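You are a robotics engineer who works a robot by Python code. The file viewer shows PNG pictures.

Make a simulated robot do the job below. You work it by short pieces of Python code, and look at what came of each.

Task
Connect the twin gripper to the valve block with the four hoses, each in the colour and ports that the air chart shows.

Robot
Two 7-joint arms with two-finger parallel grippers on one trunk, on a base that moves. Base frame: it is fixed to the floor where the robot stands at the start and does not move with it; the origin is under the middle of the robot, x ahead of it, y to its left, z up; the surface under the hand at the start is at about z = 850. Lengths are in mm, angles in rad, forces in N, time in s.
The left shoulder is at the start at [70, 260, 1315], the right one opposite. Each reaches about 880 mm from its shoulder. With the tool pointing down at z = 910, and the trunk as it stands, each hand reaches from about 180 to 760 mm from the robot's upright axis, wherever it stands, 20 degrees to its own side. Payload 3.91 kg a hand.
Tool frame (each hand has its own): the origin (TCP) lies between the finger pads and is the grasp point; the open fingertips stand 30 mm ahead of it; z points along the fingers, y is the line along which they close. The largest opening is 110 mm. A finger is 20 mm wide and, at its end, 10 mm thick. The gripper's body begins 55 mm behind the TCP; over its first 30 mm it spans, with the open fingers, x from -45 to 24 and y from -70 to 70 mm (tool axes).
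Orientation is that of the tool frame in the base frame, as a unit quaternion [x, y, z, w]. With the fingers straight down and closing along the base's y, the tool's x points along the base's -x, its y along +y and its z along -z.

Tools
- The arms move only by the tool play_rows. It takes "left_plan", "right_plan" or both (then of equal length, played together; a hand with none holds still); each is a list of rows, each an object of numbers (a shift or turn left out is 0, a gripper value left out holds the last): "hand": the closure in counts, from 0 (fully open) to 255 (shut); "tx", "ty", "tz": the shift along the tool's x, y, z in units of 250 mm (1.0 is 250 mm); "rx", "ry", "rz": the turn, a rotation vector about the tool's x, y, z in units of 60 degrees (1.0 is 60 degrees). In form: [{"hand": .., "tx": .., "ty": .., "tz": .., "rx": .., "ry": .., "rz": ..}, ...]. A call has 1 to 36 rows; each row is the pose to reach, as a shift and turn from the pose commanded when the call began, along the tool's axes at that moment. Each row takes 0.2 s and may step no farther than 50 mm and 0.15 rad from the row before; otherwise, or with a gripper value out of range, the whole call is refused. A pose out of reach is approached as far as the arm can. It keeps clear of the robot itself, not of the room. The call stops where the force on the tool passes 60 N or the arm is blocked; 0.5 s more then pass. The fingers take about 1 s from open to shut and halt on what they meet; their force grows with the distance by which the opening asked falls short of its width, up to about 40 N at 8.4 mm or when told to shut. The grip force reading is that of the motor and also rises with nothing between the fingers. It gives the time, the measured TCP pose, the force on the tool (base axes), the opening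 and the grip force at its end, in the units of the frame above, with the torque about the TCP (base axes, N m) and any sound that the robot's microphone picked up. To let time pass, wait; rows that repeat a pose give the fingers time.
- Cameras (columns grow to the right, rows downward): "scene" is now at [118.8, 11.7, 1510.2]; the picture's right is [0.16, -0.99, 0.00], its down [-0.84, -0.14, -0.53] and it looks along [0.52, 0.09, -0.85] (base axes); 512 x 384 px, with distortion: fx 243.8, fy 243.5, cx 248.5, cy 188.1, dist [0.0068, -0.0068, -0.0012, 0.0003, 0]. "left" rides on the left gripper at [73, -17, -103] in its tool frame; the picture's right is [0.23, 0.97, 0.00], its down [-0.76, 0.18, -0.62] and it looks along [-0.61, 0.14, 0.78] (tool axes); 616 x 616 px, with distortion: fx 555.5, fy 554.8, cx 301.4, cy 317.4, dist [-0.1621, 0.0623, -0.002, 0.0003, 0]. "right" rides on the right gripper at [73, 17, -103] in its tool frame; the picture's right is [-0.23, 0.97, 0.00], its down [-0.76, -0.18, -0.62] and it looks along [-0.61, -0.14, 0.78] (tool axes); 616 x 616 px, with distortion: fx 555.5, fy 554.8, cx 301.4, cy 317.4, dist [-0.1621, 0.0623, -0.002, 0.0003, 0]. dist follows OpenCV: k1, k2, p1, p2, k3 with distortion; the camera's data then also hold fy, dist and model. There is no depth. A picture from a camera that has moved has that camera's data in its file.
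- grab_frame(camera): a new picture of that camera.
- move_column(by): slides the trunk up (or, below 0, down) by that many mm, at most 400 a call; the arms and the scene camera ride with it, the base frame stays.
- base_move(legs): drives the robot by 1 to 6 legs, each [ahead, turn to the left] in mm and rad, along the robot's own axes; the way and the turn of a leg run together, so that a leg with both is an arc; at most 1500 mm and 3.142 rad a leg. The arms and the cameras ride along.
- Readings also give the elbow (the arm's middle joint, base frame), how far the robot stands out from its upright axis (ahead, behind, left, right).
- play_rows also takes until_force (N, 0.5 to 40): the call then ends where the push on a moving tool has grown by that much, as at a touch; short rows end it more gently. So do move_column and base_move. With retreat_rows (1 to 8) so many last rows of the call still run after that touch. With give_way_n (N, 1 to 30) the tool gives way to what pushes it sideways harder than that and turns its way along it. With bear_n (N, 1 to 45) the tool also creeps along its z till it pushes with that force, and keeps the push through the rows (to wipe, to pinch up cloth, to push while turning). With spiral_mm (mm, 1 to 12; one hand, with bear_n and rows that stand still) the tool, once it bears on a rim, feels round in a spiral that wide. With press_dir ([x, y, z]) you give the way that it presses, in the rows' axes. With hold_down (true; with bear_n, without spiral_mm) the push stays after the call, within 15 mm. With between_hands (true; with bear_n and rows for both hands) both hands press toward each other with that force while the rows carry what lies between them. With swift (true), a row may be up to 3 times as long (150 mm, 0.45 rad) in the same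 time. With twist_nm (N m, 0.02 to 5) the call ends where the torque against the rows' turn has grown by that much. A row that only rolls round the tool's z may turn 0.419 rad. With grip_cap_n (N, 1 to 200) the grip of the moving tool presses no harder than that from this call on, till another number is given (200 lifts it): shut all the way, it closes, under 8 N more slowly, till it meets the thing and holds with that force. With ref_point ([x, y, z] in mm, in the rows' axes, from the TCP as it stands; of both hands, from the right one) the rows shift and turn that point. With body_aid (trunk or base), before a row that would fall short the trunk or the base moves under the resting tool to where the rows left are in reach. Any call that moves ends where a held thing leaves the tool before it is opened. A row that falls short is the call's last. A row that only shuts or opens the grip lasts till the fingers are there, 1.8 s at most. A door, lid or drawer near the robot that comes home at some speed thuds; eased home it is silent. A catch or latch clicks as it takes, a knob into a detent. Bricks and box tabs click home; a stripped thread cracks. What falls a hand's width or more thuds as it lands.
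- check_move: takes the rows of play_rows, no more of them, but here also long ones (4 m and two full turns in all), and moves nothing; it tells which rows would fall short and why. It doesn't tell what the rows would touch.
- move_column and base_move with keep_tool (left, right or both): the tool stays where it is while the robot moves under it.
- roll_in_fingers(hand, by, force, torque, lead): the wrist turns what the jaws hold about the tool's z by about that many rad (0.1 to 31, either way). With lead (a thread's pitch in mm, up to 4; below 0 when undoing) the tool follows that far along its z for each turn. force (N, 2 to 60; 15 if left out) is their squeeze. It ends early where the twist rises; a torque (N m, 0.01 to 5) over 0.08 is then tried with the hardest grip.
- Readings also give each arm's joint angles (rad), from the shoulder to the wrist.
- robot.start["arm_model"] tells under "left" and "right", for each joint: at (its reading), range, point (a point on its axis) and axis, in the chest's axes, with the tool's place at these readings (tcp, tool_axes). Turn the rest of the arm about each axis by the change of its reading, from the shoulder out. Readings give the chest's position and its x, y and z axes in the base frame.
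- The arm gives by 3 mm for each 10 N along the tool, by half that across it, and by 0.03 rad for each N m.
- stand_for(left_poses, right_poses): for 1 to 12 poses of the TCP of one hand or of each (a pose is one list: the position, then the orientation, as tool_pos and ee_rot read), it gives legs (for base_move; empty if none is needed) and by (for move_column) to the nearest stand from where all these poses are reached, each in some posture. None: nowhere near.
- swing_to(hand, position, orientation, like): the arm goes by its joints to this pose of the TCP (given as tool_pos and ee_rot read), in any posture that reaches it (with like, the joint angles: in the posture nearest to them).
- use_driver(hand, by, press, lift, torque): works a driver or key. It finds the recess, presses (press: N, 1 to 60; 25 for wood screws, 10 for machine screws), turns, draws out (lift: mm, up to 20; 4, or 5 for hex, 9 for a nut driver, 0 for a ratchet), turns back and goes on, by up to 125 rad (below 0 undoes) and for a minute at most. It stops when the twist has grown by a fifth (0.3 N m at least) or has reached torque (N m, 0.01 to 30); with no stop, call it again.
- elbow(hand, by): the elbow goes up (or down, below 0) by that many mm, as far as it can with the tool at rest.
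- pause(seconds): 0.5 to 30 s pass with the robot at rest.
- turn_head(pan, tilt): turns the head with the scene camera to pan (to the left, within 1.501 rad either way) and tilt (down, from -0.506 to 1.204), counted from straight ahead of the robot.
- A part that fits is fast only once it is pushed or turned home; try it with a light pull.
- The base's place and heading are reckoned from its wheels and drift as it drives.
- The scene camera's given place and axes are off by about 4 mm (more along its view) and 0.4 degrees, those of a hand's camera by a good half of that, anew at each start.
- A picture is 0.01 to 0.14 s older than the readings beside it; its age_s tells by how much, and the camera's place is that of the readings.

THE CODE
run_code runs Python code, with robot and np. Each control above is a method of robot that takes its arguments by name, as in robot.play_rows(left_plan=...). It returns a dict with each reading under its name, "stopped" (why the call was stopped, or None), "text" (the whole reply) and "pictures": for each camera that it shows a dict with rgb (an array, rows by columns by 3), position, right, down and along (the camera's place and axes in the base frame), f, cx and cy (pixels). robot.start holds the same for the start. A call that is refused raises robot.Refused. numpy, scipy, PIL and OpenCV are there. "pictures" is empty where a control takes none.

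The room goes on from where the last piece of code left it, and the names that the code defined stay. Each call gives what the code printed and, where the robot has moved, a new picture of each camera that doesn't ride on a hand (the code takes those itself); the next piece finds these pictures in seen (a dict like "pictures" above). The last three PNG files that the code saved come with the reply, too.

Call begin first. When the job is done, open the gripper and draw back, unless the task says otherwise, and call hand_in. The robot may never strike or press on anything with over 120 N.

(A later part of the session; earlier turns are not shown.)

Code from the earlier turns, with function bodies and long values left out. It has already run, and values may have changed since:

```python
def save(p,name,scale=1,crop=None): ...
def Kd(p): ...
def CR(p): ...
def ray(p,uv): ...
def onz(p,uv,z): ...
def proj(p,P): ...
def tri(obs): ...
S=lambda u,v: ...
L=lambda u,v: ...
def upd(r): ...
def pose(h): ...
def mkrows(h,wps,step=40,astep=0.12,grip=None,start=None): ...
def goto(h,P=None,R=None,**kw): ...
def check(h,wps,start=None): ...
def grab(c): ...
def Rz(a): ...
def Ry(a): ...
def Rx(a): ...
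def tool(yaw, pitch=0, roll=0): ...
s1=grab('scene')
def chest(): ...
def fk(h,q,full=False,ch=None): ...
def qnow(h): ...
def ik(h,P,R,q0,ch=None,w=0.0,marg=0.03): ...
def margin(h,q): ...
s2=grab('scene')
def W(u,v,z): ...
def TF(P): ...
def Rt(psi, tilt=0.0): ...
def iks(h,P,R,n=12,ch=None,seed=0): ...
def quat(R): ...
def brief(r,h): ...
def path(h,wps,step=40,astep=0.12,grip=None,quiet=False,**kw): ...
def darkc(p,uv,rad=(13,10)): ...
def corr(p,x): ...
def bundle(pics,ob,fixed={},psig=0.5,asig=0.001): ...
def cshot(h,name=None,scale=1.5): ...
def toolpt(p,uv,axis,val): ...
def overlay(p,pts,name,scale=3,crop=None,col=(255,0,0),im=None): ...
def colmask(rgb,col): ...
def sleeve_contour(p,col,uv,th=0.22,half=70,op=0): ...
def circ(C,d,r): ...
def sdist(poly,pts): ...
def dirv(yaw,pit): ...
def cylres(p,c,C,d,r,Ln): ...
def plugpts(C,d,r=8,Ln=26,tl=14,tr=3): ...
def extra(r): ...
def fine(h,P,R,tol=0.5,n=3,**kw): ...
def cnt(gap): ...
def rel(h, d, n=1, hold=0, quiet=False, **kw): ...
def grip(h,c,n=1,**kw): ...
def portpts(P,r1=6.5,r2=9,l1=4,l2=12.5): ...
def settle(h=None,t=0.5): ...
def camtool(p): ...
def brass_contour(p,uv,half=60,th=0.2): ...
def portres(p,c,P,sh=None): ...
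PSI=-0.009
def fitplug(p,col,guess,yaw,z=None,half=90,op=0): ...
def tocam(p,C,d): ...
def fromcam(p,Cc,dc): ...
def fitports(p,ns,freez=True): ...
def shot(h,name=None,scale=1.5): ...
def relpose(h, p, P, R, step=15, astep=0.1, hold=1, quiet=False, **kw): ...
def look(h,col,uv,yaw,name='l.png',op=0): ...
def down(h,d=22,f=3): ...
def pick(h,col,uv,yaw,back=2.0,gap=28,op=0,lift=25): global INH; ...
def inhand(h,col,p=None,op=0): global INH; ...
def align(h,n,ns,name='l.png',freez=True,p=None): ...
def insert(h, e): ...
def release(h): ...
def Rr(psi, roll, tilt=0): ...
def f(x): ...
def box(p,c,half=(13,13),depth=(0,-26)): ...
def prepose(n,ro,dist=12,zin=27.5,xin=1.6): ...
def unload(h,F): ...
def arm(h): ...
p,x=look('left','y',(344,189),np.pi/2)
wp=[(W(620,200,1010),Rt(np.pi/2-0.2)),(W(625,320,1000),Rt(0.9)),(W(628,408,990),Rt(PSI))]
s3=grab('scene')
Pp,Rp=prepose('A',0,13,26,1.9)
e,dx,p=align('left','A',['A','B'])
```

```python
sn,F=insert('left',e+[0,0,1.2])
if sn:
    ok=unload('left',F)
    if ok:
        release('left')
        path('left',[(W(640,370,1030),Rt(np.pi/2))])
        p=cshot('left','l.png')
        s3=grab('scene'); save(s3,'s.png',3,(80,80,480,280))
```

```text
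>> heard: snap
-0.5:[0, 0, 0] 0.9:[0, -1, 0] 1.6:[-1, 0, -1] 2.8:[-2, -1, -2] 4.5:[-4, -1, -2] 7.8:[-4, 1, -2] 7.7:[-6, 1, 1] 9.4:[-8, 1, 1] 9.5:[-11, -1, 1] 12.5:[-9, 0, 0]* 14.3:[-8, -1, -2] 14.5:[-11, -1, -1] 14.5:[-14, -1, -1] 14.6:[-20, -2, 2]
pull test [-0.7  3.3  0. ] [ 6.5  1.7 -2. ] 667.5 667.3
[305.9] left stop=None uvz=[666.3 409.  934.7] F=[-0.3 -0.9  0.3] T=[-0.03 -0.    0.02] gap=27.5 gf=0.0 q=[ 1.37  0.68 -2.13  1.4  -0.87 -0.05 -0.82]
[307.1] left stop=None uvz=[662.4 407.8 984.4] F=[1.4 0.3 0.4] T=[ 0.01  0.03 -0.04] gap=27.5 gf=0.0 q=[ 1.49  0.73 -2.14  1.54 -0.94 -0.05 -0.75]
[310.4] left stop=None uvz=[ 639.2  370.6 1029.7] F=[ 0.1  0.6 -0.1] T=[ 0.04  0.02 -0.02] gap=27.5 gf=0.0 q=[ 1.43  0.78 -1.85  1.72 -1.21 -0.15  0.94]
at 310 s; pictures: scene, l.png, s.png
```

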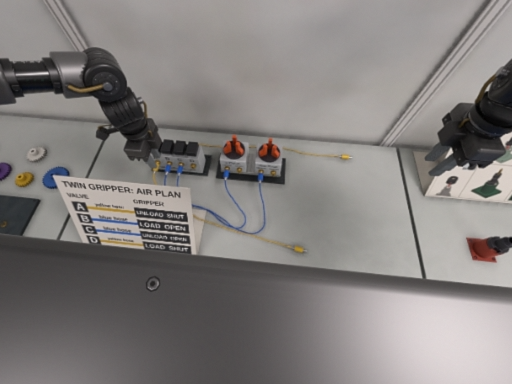

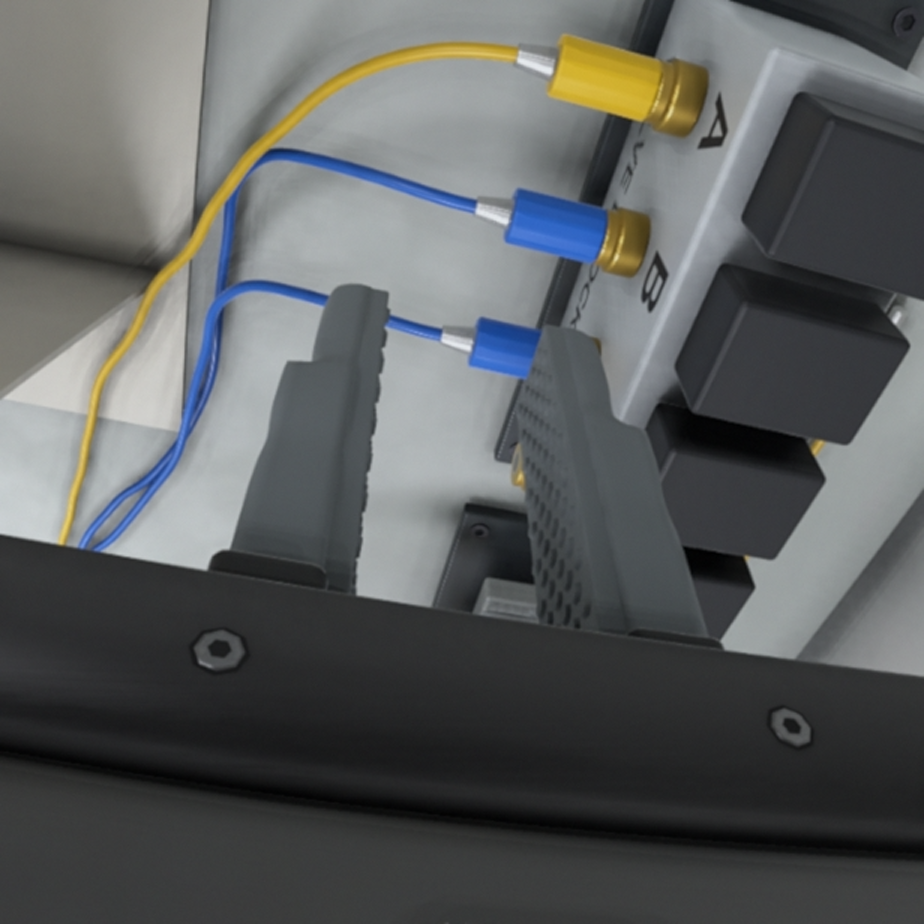

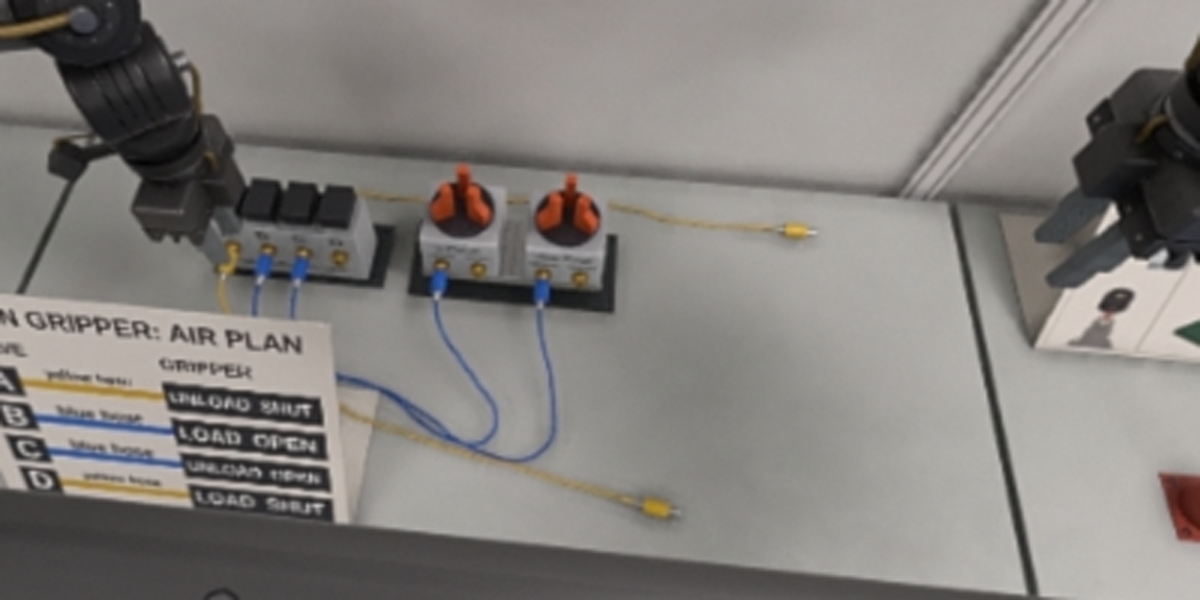

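```python
path('left',[(W(640,380,1200),None),(W(600,470,1290),None)])
s3=grab('scene'); g=TF(onz(s3,(80+657/3,80+509/3),857)); print(g)
wp=[(W(500,-150,1050),Rt(np.radians(-103))),(W(g[0],g[1],950),None)]
check('right',wp); path('right',wp); arm('right')
p,x=look('right','y',g[:2],np.radians(-103))
```

```text
[312.9] left stop=None uvz=[ 600.6  468.7 1291.5] F=[-0.5 -0.7  1.1] T=[ 0.01 -0.02 -0.02] gap=27.5 gf=0.2 q=[ 2.37  0.97 -2.3   1.97 -1.38  0.38  0.88]
[449.15 -93.66 857.  ]
8 every row is in reach
[315.8] right stop=None uvz=[447.  -93.6 950.9] F=[ 0.1 -0.2  0.2] T=[-0.01 -0.01  0.01] gap=27.3 gf=0.0 q=[ 1.32  0.19 -2.2   2.13 -1.1  -0.55  2.09]
right elbow [ 576. -267. 1314.] j5 [ 488.  -81. 1207.] j6 [ 449.  -93. 1141.]
plug fit [448.  -90.  853.5] yaw -100.1 rms 0.3
 in tool [-3.2  0.3 96.8] [ 1.   -0.05 -0.  ]
at 316 s; pictures: scene, l.png
```

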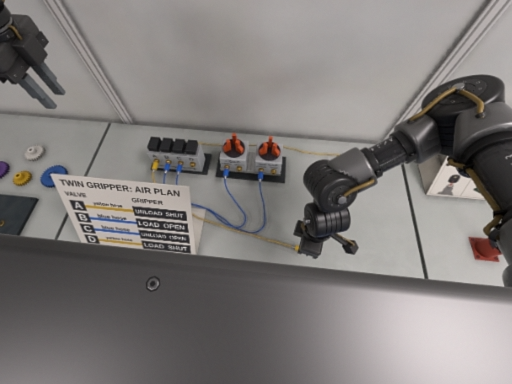

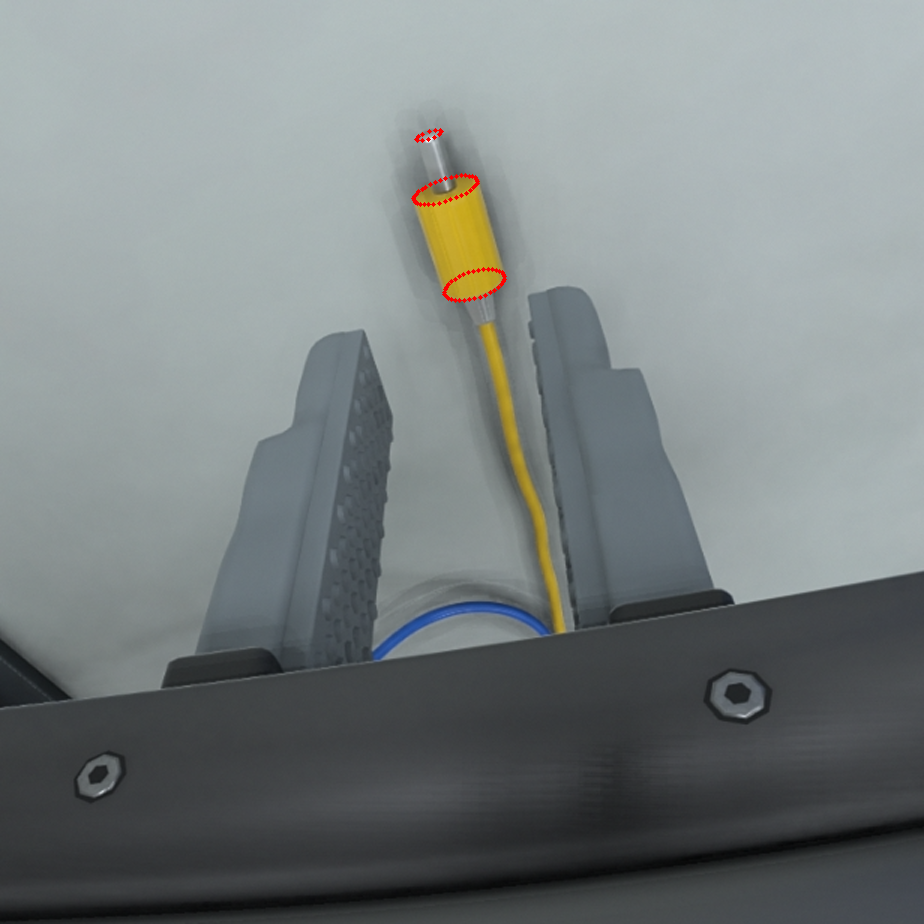

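```python
p=pick('right','y',x[:2],x[3],lift=15)
inhand('right','y',p)
Pp,Rp=prepose('US',0,13)
wp=[(W(455,-72,935),None),(W(495,-45,985),Rt(-1.1)),(W(585,-5,985),Rt(-0.2)),(Pp+W(-15,0,12),Rp),(Pp,Rp)]
check('right',wp)
path('right',wp,step=20,astep=0.1)
e,dx,p=align('right','US',['UO','US'],name=None)
rel('right',(e[0]-12,e[1],e[2]+1.2),hold=2)
e,dx,p=align('right','US',['UO','US'])
s3=grab('scene'); save(s3,'s.png',3,(80,80,480,280))
```

```text
plug fit [448.  -90.  853.5] yaw -100.1 rms 0.3
 in tool [-3.2  0.3 96.8] [ 1.   -0.05 -0.  ]
plug fit [448.1 -89.6 853.5] yaw -100.2 rms 0.55
 in tool [ 1.4  0.1 41.4] [1. 0. 0.]
down True [449.9 -88.9 880.8] [-0.9 -0.7  0.8]
plug fit [448.1 -89.4 852.3] yaw -100.3 rms 0.63
 in tool [ 1.2  0.9 29.5] [ 1. -0. -0.]
[321.5] right stop=None uvz=[449.3 -87.3 880.9] F=[-0.2 -0.1 -0.9] T=[ 0.04 -0.04 -0.01] gap=14.3 gf=40.1 q=[ 1.15  0.22 -2.18  1.9  -1.01 -0.61  1.8 ]
[322.5] right stop=None uvz=[449.8 -87.8 896.8] F=[-0.6 -0.3 -0.4] T=[ 0.    0.   -0.03] gap=14.3 gf=40.3 q=[ 1.18  0.22 -2.16  1.95 -1.05 -0.6   1.86]
inhand [ 1.17 -0.03 -0.01] z 29.5 rms 0.6
12 every row is in reach
[327.7] right stop=None uvz=[636.8   9.4 934.9] F=[0.6 0.2 0. ] T=[ 0.02 -0.01  0.01] gap=14.3 gf=40.5 q=[ 1.39 -0.07 -2.19  1.31 -0.94 -0.02 -0.14]
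ports ['UO', 'US'] shift [-0.58 -2.68 -0.47] rms 0.5
tip [663.6   7.3 905.2] dir [1.0, -0.002, 0.001] port-tip [14.3 -2.7  1.1]
[328.4] right stop=None uvz=[638.5   5.4 937. ] F=[ 0.1 -0.1  0. ] T=[-0.01  0.01  0.01] gap=14.3 gf=40.2 q=[ 1.4  -0.06 -2.19  1.31 -0.94 -0.02 -0.14]
ports ['UO', 'US'] shift [ 0.14 -2.01  0.65] rms 0.42
tip [666.5   5.2 909.4] dir [1.0, -0.004, 0.001] port-tip [12.1  0.1 -1.9]
at 328 s; pictures: scene, g.png, l.png, s.png
```

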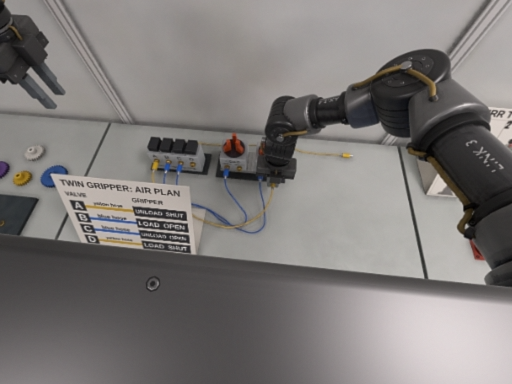

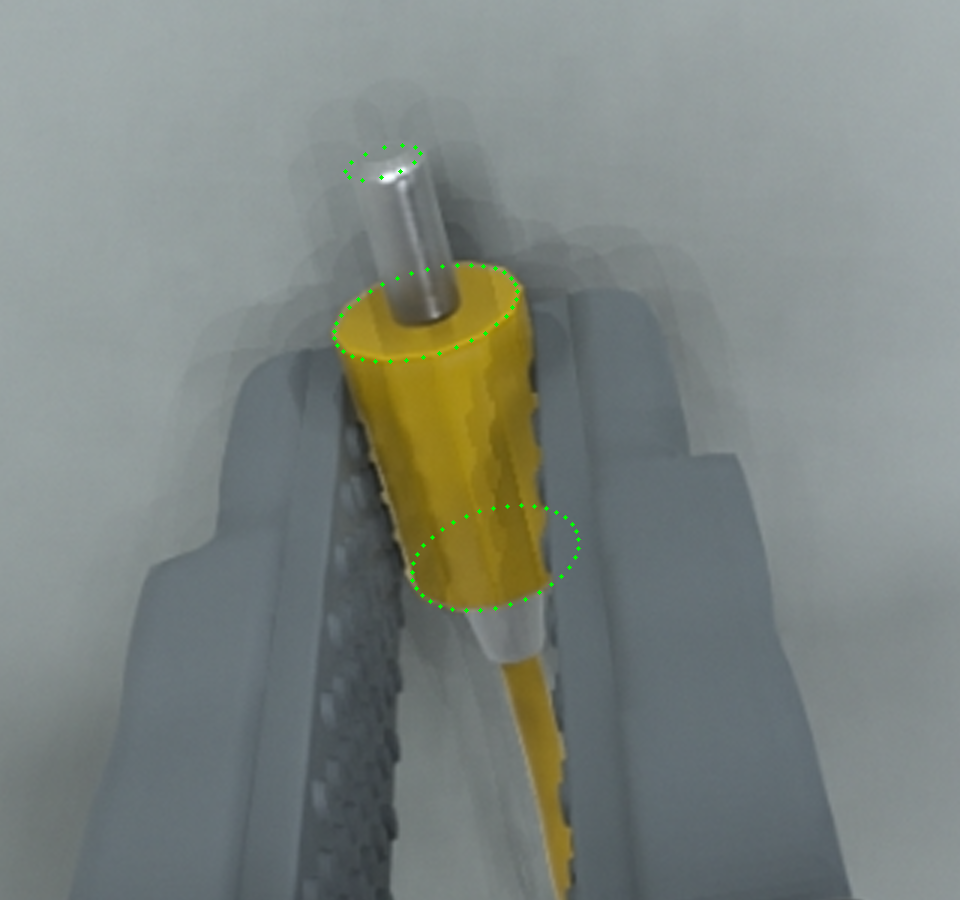

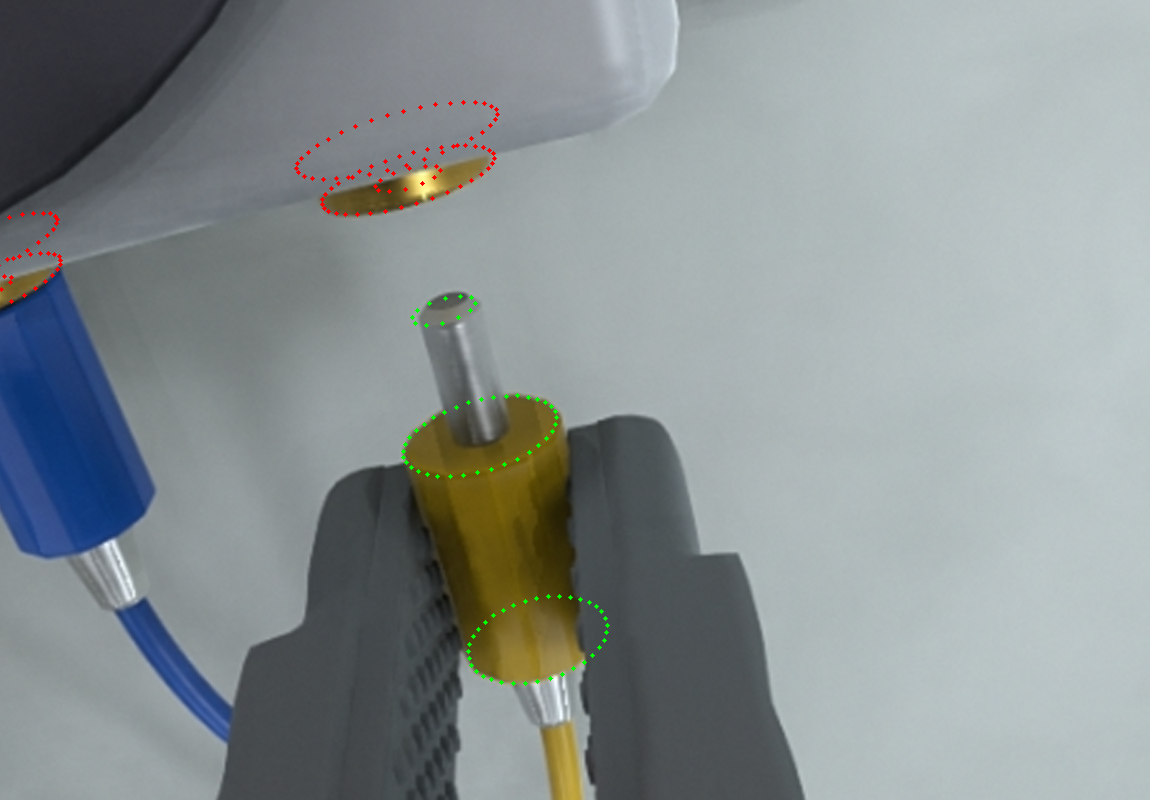

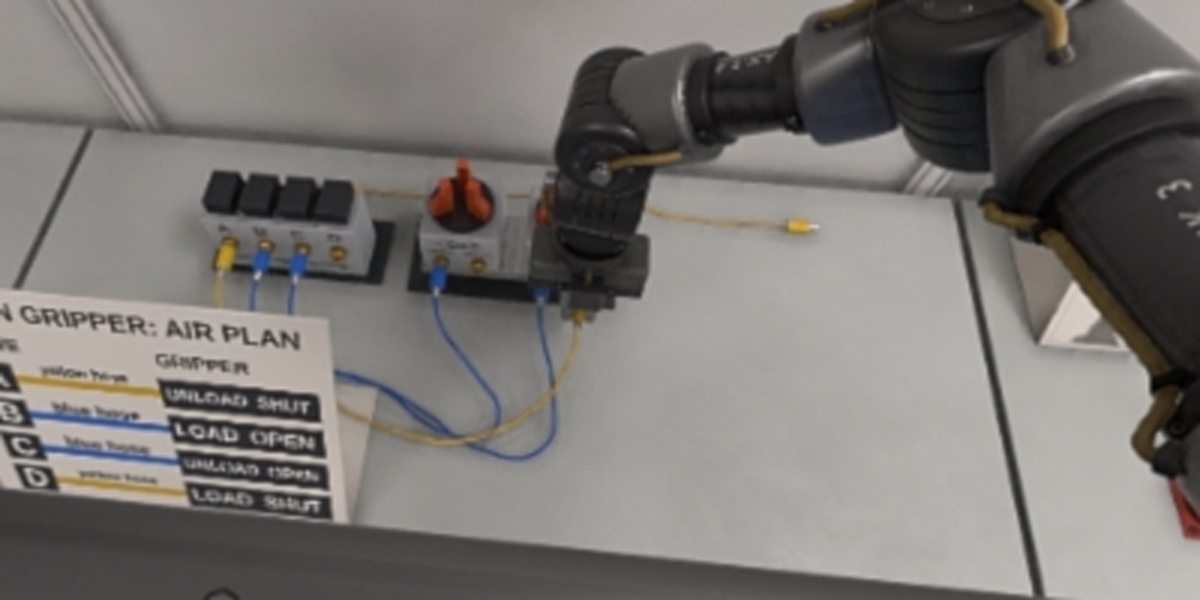

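```python
sn,F=insert('right',e+[0,0.3,0.3])
if sn:
    ok=unload('right',F)
    if ok:
        release('right')
        path('right',[(W(650,-10,1020),Rt(-np.pi/2))])
        p=cshot('right','l.png')
```

```text
>> heard: snap
-0.0:[-1, 0, 0] 2.3:[-1, -1, 1] 3.6:[-3, 1, 4] 5.9:[-3, 0, 2] 6.5:[-5, 0, 2] 6.8:[-5, 1, 3] 8.8:[-7, -1, 2] 9.0:[-10, 1, 3] 10.7:[-12, -1, 1] 13.3:[-9, -1, 3]* 13.5:[-13, -2, 4] 13.6:[-16, -1, 4] 13.6:[-21, -2, 6]
pull test [-0.4  0.7  2. ] [ 6.6  3.7 -0.5] 663.9 663.6
[344.7] right stop=None uvz=[661.9   6.3 934.2] F=[1.1 0.3 0.1] T=[0.01 0.01 0.  ] gap=27.6 gf=0.1 q=[ 1.39 -0.08 -2.2   1.19 -0.94  0.04 -0.22]
[346.0] right stop=None uvz=[657.    4.8 986.6] F=[-0.9  0.1 -0.5] T=[ 0.01 -0.02  0.  ] gap=27.6 gf=0.2 q=[ 1.48 -0.04 -2.13  1.35 -1.01  0.03 -0.15]
[349.4] right stop=None uvz=[ 651.1   -6.9 1019.4] F=[0.4 0.  0.4] T=[ 0.01  0.01 -0.02] gap=27.6 gf=0.1 q=[ 1.43  0.07 -1.88  1.43 -1.24 -0.09  1.36]
at 349 s; pictures: scene, l.png
```

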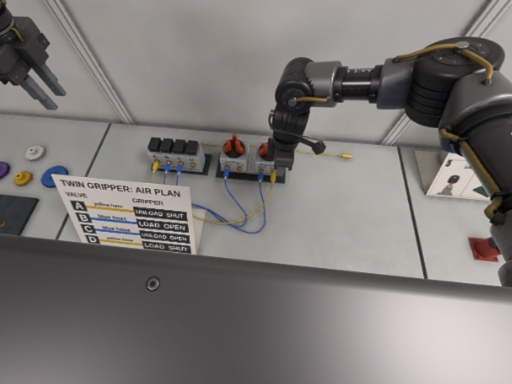

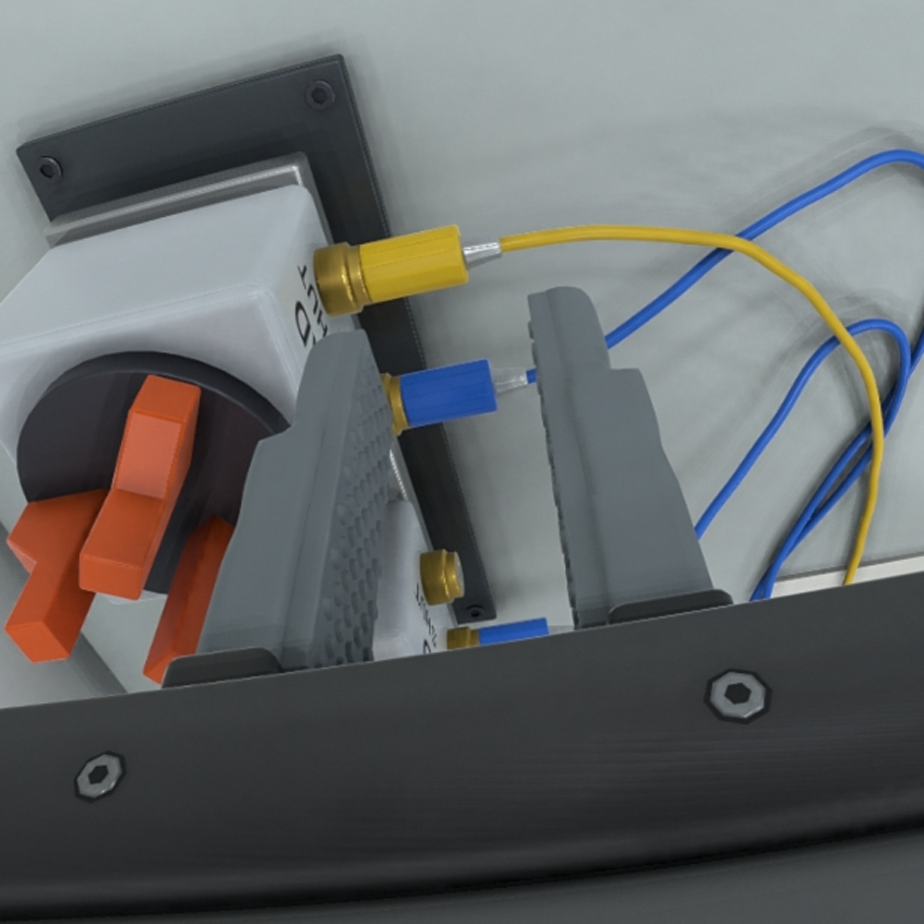

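```python
path('right',[(W(640,-150,1130),Rt(-0.3)),(W(680,-260,1150),Rt(np.pi/2))])
r=upd(robot.move_column(by=-110)); brief(r,'right'); brief(r,'left')
path('right',[(W(745,-270,1000),Rt(np.pi/2))],step=20); arm('right')
p,x=look('right','y',(816,-271),-np.pi/2)
pw=p
s3=grab('scene'); save(s3,'s.png',4,(230,0,512,240))
for ro in (0.1,0.15):
    R=Rr(np.pi/2,-ro); print(TF(-R[:,2])); check('right',[(W(800,-270,950),R),(W(812,-270,880),R)])
```

```text
[355.4] right stop=None uvz=[ 681.8 -260.4 1148.5] F=[ 0.1  0.2 -0.2] T=[0.01 0.01 0.02] gap=27.6 gf=0.1 q=[ 1.9   0.6  -2.2   1.74 -1.1   0.19 -2.05]
[357.4] right stop=None uvz=[ 680.  -259.  1039.1] F=[-0.   0.3  0.3] T=[ 0.01 -0.01  0.01] gap=27.6 gf=0.1 q=[ 1.9   0.6  -2.19  1.75 -1.1   0.19 -2.05]
[357.4] left stop=None uvz=[ 599.5  470.  1181. ] F=[ 0.6 -0.6  1.5] T=[-0.01 -0.01  0.01] gap=27.5 gf=0.0 q=[ 2.38  0.96 -2.29  1.96 -1.4   0.39  0.87]
[359.3] right stop=None uvz=[ 747.4 -271.   997.2] F=[-0.9 -0.3 -0.2] T=[ 0.    0.02 -0.01] gap=27.6 gf=0.1 q=[ 1.75  0.5  -2.18  1.37 -1.09  0.26 -2.27]
right elbow [ 557. -379. 1356.] j5 [ 733. -259. 1261.] j6 [ 748. -271. 1186.]
plug fit [ 813.9 -263.8  853.5] yaw -90.8 rms 0.3
 in tool [  8.   65.3 144.6] [-1.   -0.02 -0.  ]
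[-0.1  0.   1. ]
4 every row is in reach
[-0.15  0.    0.99]
4 every row is in reach
at 359 s; pictures: scene, l.png, s.png
```

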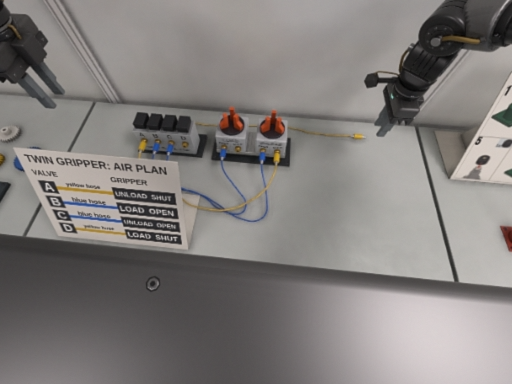

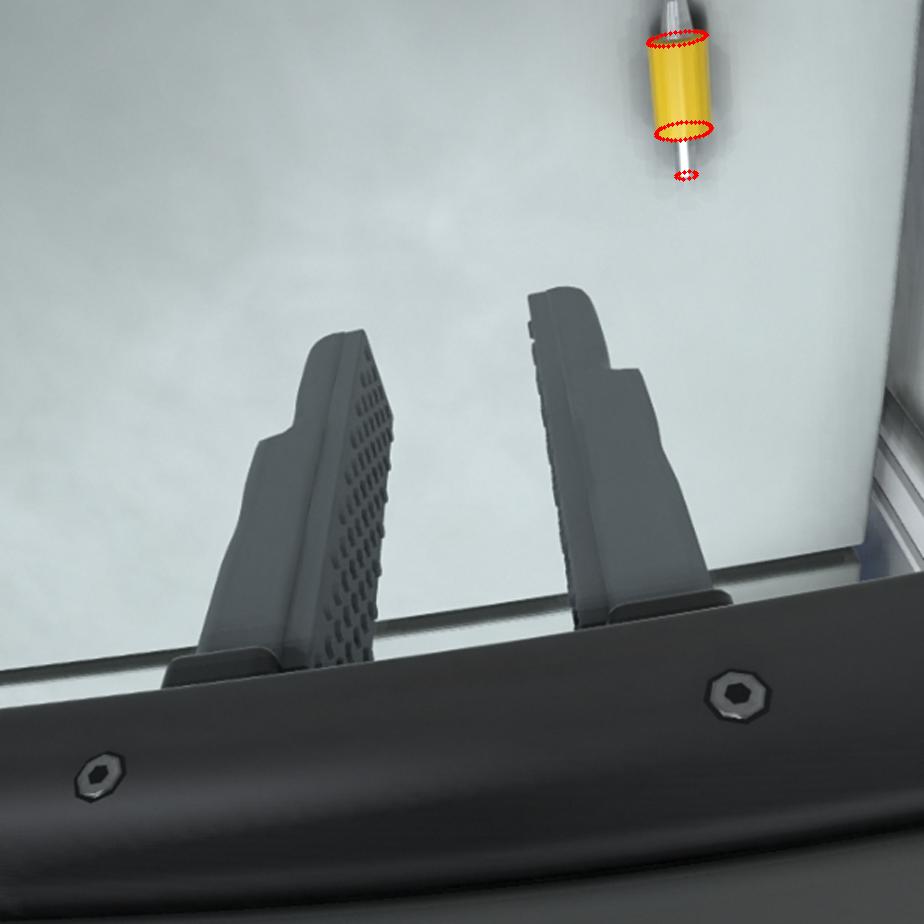

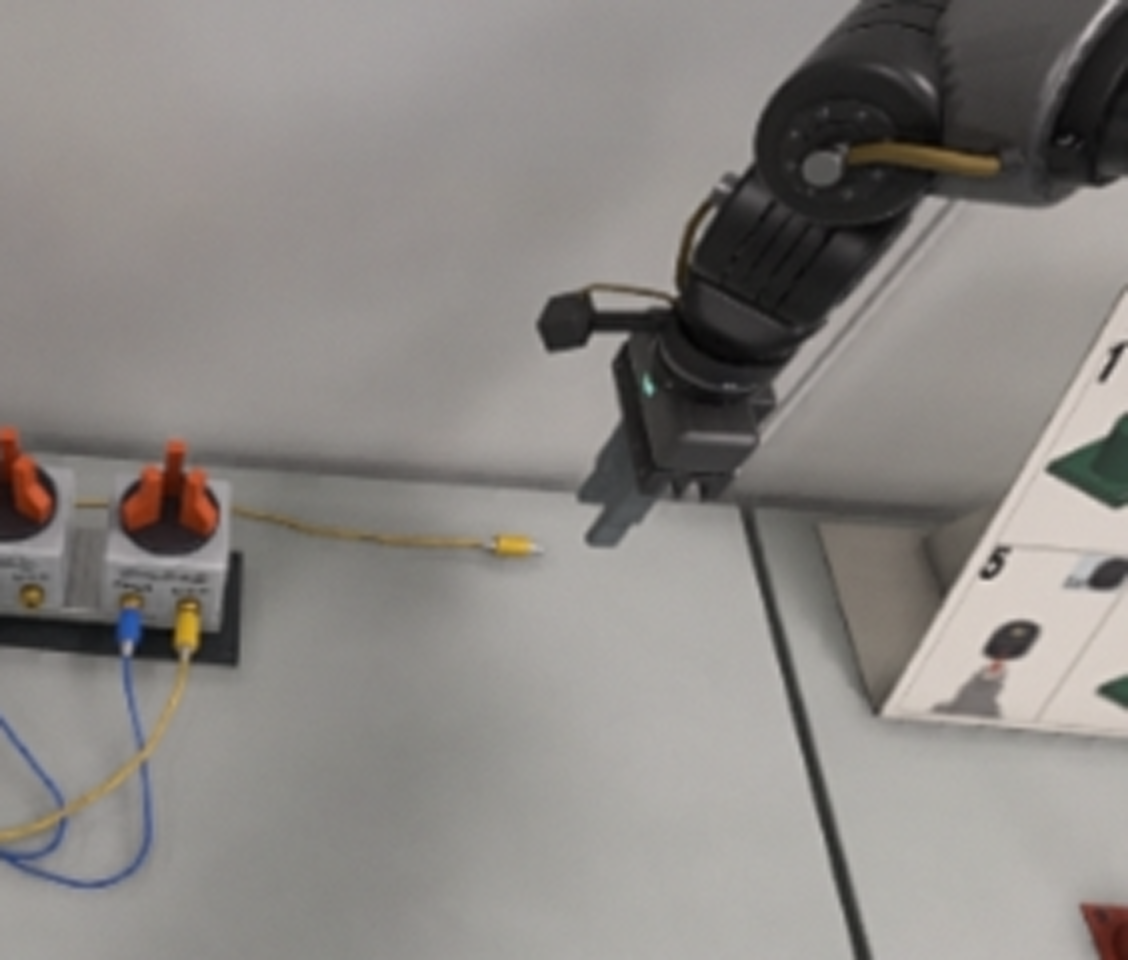

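```python
for uv in [(915,50),(890,350),(865,540)]: print(TF(onz(pw,L(*uv),846)).round(1))
# post edges are vertical lines: intersect their planes from two views
def vplane(p,uv):
    o,v=ray(p,uv); return TF(o)[:2],TF(v)[:2]
def isect(a,b):
    t=np.linalg.solve(np.c_[a[1],-b[1]],b[0]-a[0]); return a[0]+a[1]*t[0]
for uv in [(888,390),(922,440),(872,478),(915,565)]: print(uv,[x.round(3).tolist() for x in vplane(pw,L(*uv))], np.arctan2(*vplane(pw,L(*uv))[1][::-1]).round(3))
print(isect(vplane(pw,L(890,392)),vplane(s2,S(995,308))),isect(vplane(pw,L(872,478)),vplane(s2,S(1025,312))))
print(isect(vplane(s1,S(838,268)),vplane(s2,S(995,308))))
```

```text
[ 883.3 -268.5  846. ]
[ 883.1 -369.   846. ]
[ 881.7 -462.3  846. ]
(888, 390) [[764.371, -197.95], [0.361, -0.568]] -1.005
(922, 440) [[764.371, -197.95], [0.384, -0.609]] -1.008
(872, 478) [[764.371, -197.95], [0.329, -0.646]] -1.1
(915, 565) [[764.371, -197.95], [0.353, -0.711]] -1.11
[ 910.5 -427.9] [ 899.37 -463.02]
[ 895.97 -417.27]
at 359 s; pictures: none, as the robot has not moved
```

```python
R=Rr(x[3]+np.pi,-0.06)
def tcp_for(x,R,z,back=0):
    C=W(x[0],x[1],853.5); return C-R[:,2]*(z-853.5)/(-R[2,2])
relpose('right',pw,tcp_for(x,R,935),R,step=15,until_force=6); arm('right')
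p,x=look('right','y',x[:2],x[3])
R=Rr(x[3]+np.pi,-0.06)
relpose('right',p,tcp_for(x,R,892),R,step=8,until_force=6); arm('right')
p,x=look('right','y',x[:2],x[3])
```

```text
[363.6] right stop=None uvz=[ 807.7 -262.9  935. ] F=[-0.3  0.2 -0.1] T=[0.01 0.02 0.01] gap=27.6 gf=0.1 q=[ 1.59  0.34 -2.22  0.99 -0.97  0.31 -2.37]
right elbow [ 580. -324. 1300.] j5 [ 774. -246. 1197.] j6 [ 795. -263. 1124.]
plug fit [ 813.7 -262.   853.5] yaw -91.5 rms 0.56
 in tool [ 0.1  1.7 82.6] [-1.   -0.01 -0.  ]
[366.4] right stop=None uvz=[ 812.3 -262.7  893.8] F=[ 0.  -0.3  0.4] T=[ 0.02 -0.    0.02] gap=27.6 gf=0.1 q=[ 1.5   0.28 -2.26  0.84 -0.92  0.36 -2.4 ]
right elbow [ 584. -304. 1264.] j5 [ 779. -242. 1154.] j6 [ 801. -263. 1083.]
plug fit [ 814.  -263.2  853.5] yaw -91.4 rms 0.78
 in tool [ 0.7  0.4 40.9] [-1.  0.  0.]
at 366 s; pictures: scene, l.png
```

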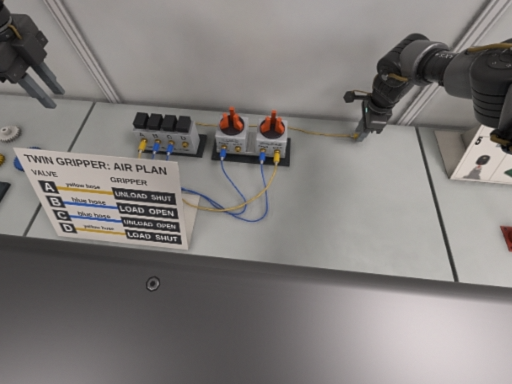

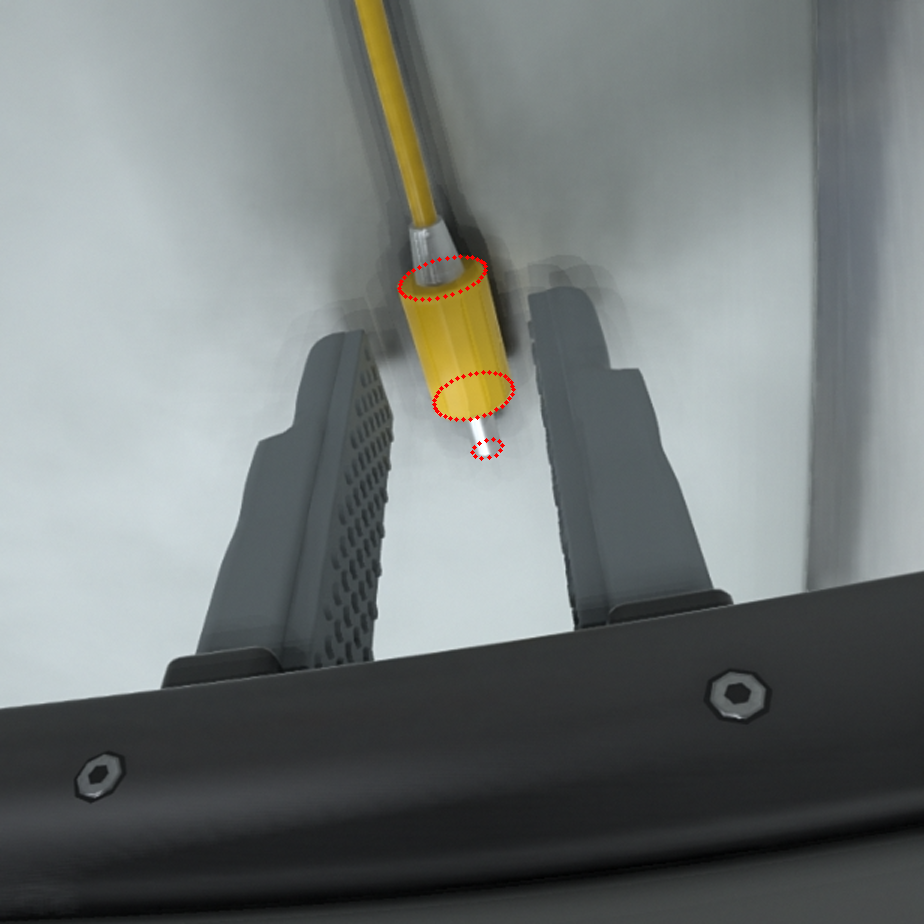

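```python
r=down('right',20)
rel('right',(0,0,1.0),hold=1)
grip('right',255,3)
rel('right',(-3,-5,25),n=3)
wp=[(W(795,-310,1000),Rt(np.pi/2)),(W(770,-350,1130),None)]
check('right',wp+[(W(750,-370,1260),None)])
path('right',wp,step=20,until_force=5)
s3=grab('scene'); save(s3,'s.png',3,(80,0,512,260))
p=cshot('right','l.png')
```

```text
down True [ 812.1 -262.6  881.3] [ 0.5 -0.1  0.4]
[369.0] right stop=None uvz=[ 812.7 -261.3  881.8] F=[ 0.3 -1.   0. ] T=[-0.01  0.01  0.01] gap=27.6 gf=0.0 q=[ 1.47  0.26 -2.27  0.8  -0.9   0.37 -2.41]
[369.9] right stop=None uvz=[ 812.6 -261.1  881.7] F=[0.6 0.4 0.4] T=[-0.02  0.01  0.  ] gap=14.5 gf=39.7 q=[ 1.47  0.26 -2.27  0.8  -0.9   0.37 -2.41]
[371.0] right stop=None uvz=[ 807.6 -267.3  908.5] F=[-0.4 -0.3 -0.8] T=[ 0.02 -0.   -0.02] gap=14.5 gf=40.1 q=[ 1.53  0.31 -2.25  0.9  -0.94  0.34 -2.39]
8 every row is in reach
[381.1] right stop=None uvz=[ 770.1 -349.9 1127. ] F=[ 0.1  0.1 -0.2] T=[ 0.02 -0.    0.  ] gap=14.5 gf=40.1 q=[ 2.    0.53 -2.28  1.19 -1.25  0.51 -2.53]
at 382 s; pictures: scene, s.png, l.png
```

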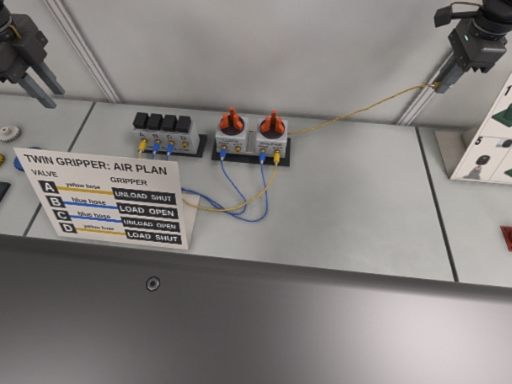

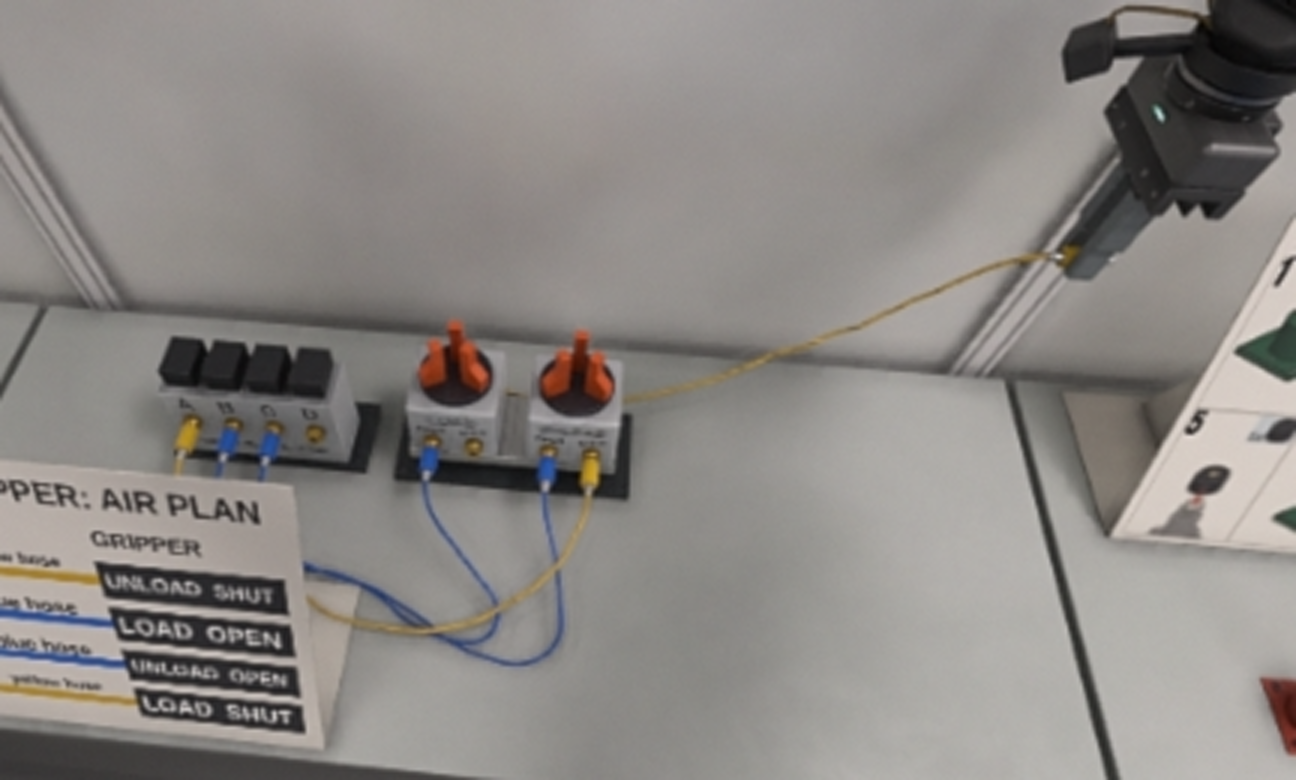

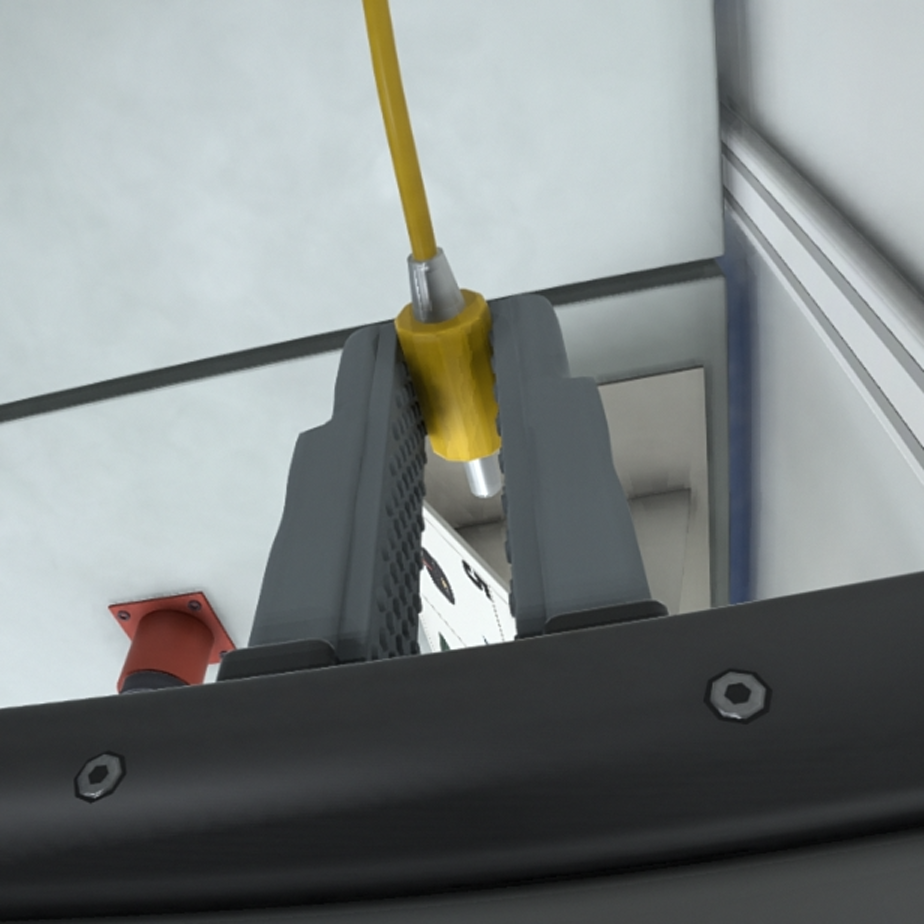

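```python
wp=[(W(750,-390,1250),None),(W(710,-470,1290),None)]
check('right',wp)
path('right',wp,step=20,until_force=5); arm('right')
s3=grab('scene'); save(s3,'s.png',3,(80,0,512,260))
```

```text
5 right hand would fall short: row 5 (row 5: joint 3, 5 at its end (1 is at the shoulder); short by 26.0 mm and 0.0 rad; another posture of the arm reaches the last pose; with body_aid the robot looks for a place from which the rows are in reach)
[390.5] right stop=None uvz=[ 718.6 -454.7 1280.8] F=[-0.6  0.2  0.5] T=[-0.02  0.    0.  ] gap=14.5 gf=39.9 q=[ 2.34  0.57 -2.57  1.07 -1.44  0.78 -2.92]
   >> right hand out of reach, approached as far as the arm can: row 12 (row 12: joint 3, 5 at its end (1 is at the shoulder); short by 21.0 mm and 0.017 rad)
right elbow [ 469. -410. 1521.] j5 [ 702. -402. 1526.] j6 [ 715. -455. 1471.]
at 391 s; pictures: scene, s.png
```

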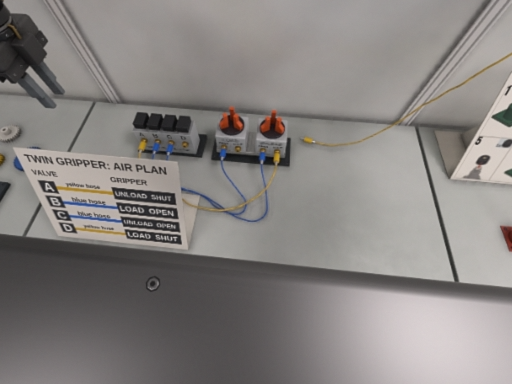

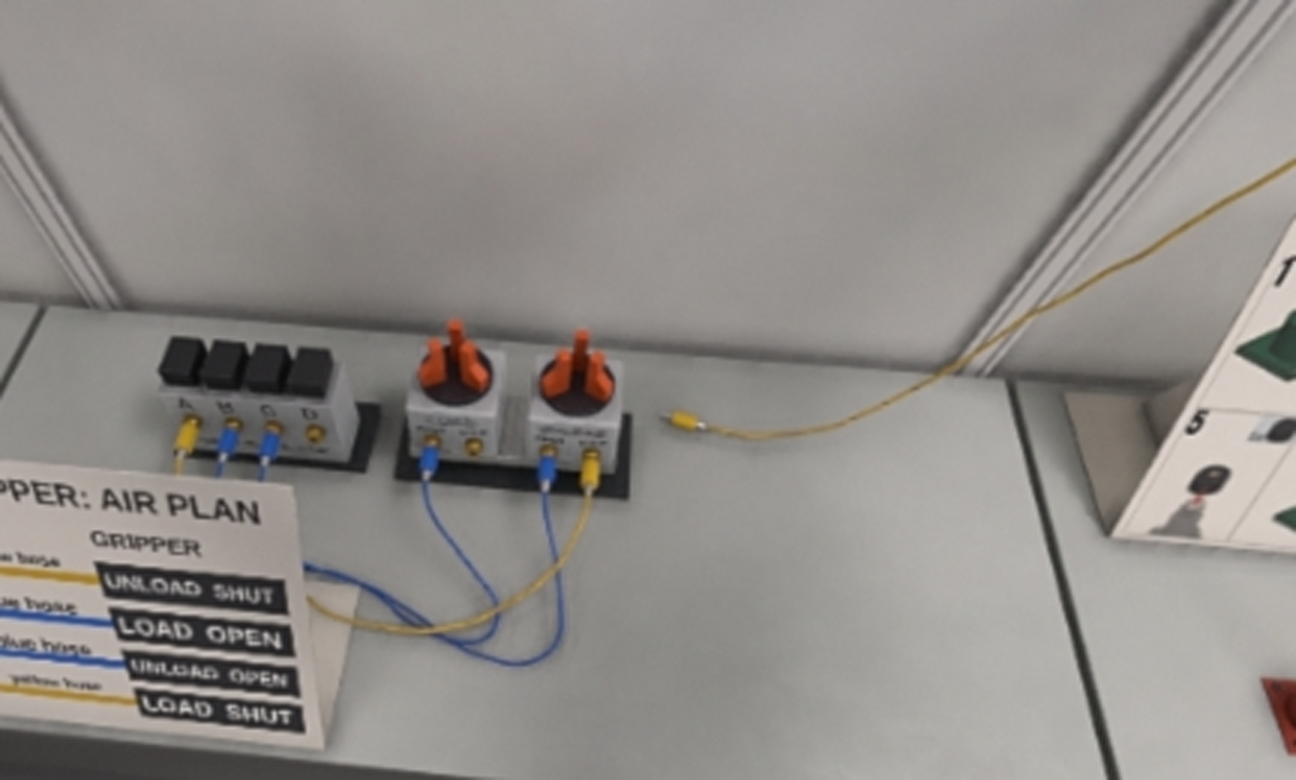

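```python
for uv in [(490,-35),(450,-20),(420,10)]:
    q,e=ik('left',W(*uv,881),Rt(np.pi/2),np.array([1.42,0.02,-2.07,1.88,-1.14,-0.29,1.9]),w=2.0); print('left',uv,q,round(e,1),round(margin('left',q),2))
    q,e=ik('right',W(*uv,881),Rt(-np.pi/2),np.array([1.42,0.02,-2.07,1.88,-1.14,-0.29,1.9]),w=2.0); print('right',uv,q,round(e,1),round(margin('right',q),2))
d=np.radians
wp1=[(W(600,-430,1240),Rt(d(55))),(W(490,-420,1200),Rt(d(15)))]
wp2=[(W(440,-320,1090),Rt(d(-30))),(W(435,-190,985),Rt(d(-70))),(W(450,-20,905),Rt(d(-90)))]
check('right',wp1+wp2)
```

```text
left (490, -35) [ 1.39 -0.27 -2.    1.64 -1.2  -0.2   1.92] 0.0 0.13
right (490, -35) [ 1.44  0.07 -2.11  2.03 -1.13 -0.35  1.91] 0.0 0.34
left (450, -20) [ 1.38 -0.28 -2.03  1.79 -1.21 -0.26  2.08] 0.0 0.12
right (450, -20) [ 1.43 -0.03 -2.13  2.1  -1.15 -0.4   2.08] 0.0 0.32
left (420, 10) [ 1.38 -0.26 -2.07  1.95 -1.22 -0.33  2.21] 0.0 0.14
right (420, 10) [ 1.41 -0.15 -2.13  2.1  -1.18 -0.4   2.21] 0.0 0.25
20 right hand would fall short: row 8, 11, 12, 13, 14, 15, 16, 17, 18, 19, 20 (row 8: joint 3, 5 at its end (1 is at the shoulder); short by 5.0 mm and 0.035 rad; another posture of the arm reaches the last pose; with body_aid the robot looks for a place from which the rows are in reach)
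at 391 s; pictures: scene
```

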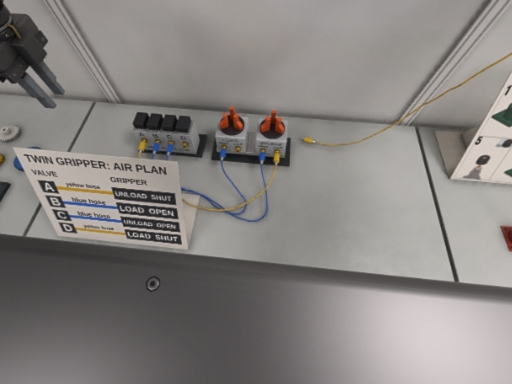

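```python
wp1=[(W(690,-420,1220),Rt(d(80))),(W(600,-420,1160),Rt(d(55))),(W(480,-430,1080),Rt(d(15)))]
wp2=[(W(430,-330,1020),Rt(d(-30))),(W(435,-190,960),Rt(d(-70))),(W(460,-25,905),Rt(d(-90)))]
check('right',wp1+wp2)
q=qnow('right')
for P,R in wp1+wp2:
    q,e=ik('right',P,R,q,w=2.0); print(q,round(e,1),round(margin('right',q),2),TF(fk('right',q,True)[2][3]).round())
```

```text
20 right hand would fall short: row 12, 13, 14, 15, 16, 17, 18, 19, 20 (row 12: joint 3, 4 at its end (1 is at the shoulder); short by 20.0 mm and 0.122 rad; another posture of the arm reaches the last pose; with body_aid the robot looks for a place from which the rows are in reach)
[ 2.34  0.7  -2.46  1.45 -1.32  0.59 -2.41] 0.0 0.1 [ 446. -453. 1505.]
[ 2.38  0.98 -2.38  1.9  -1.34  0.36 -1.76] 0.0 0.12 [ 386. -525. 1461.]
[ 2.38  1.33 -2.39  2.31 -1.44  0.11 -0.93] 0.1 0.03 [ 304. -584. 1375.]
[ 2.1   1.04 -2.54  2.48 -1.04 -0.16  0.21] 28.6 0.03 [ 405. -539. 1395.]
[ 1.81  0.3  -2.54  2.48 -0.75 -0.45  1.5 ] 15.4 0.03 [ 577. -319. 1375.]
[ 1.51 -0.01 -2.12  2.15 -1.13 -0.34  2.1 ] 0.0 0.33 [ 592. -191. 1271.]
at 391 s; pictures: scene
```

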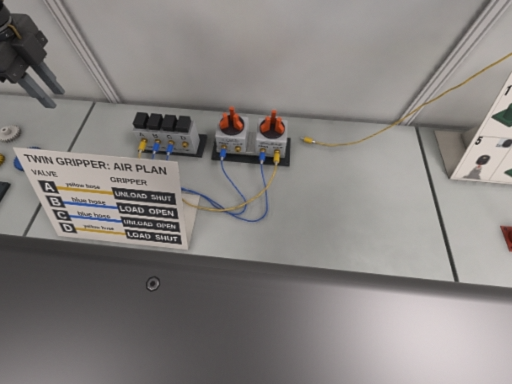

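```python
r=upd(robot.move_column(by=100,keep_tool='right')); brief(r,'right'); extra(r)
wp1=[(W(690,-440,1250),Rt(d(80))),(W(600,-430,1200),Rt(d(55))),(W(480,-430,1120),Rt(d(15)))]
wp2=[(W(450,-330,1030),Rt(d(-30))),(W(450,-190,960),Rt(d(-70))),(W(460,-25,905),Rt(d(-90)))]
r=check('right',wp1+wp2)
if 'every row' in r['text']:
    path('right',wp1,step=20,astep=0.1,until_force=5)
s3=grab('scene'); save(s3,'s.png',3,(80,40,512,300))
```

```text
[393.1] right stop=None uvz=[ 717.5 -453.9 1279.8] F=[0.5 0.2 0.3] T=[-0.01  0.01 -0.02] gap=14.5 gf=39.9 q=[ 2.2   0.71 -2.44  1.27 -1.3   0.56 -2.72]
19 right hand would fall short: row 19 (row 19: joint 3, 7 at its end (1 is at the shoulder); short by 12.0 mm and 1.292 rad; another posture of the arm reaches the last pose; with body_aid the robot looks for a place from which the rows are in reach)
at 393 s; pictures: scene, s.png
```

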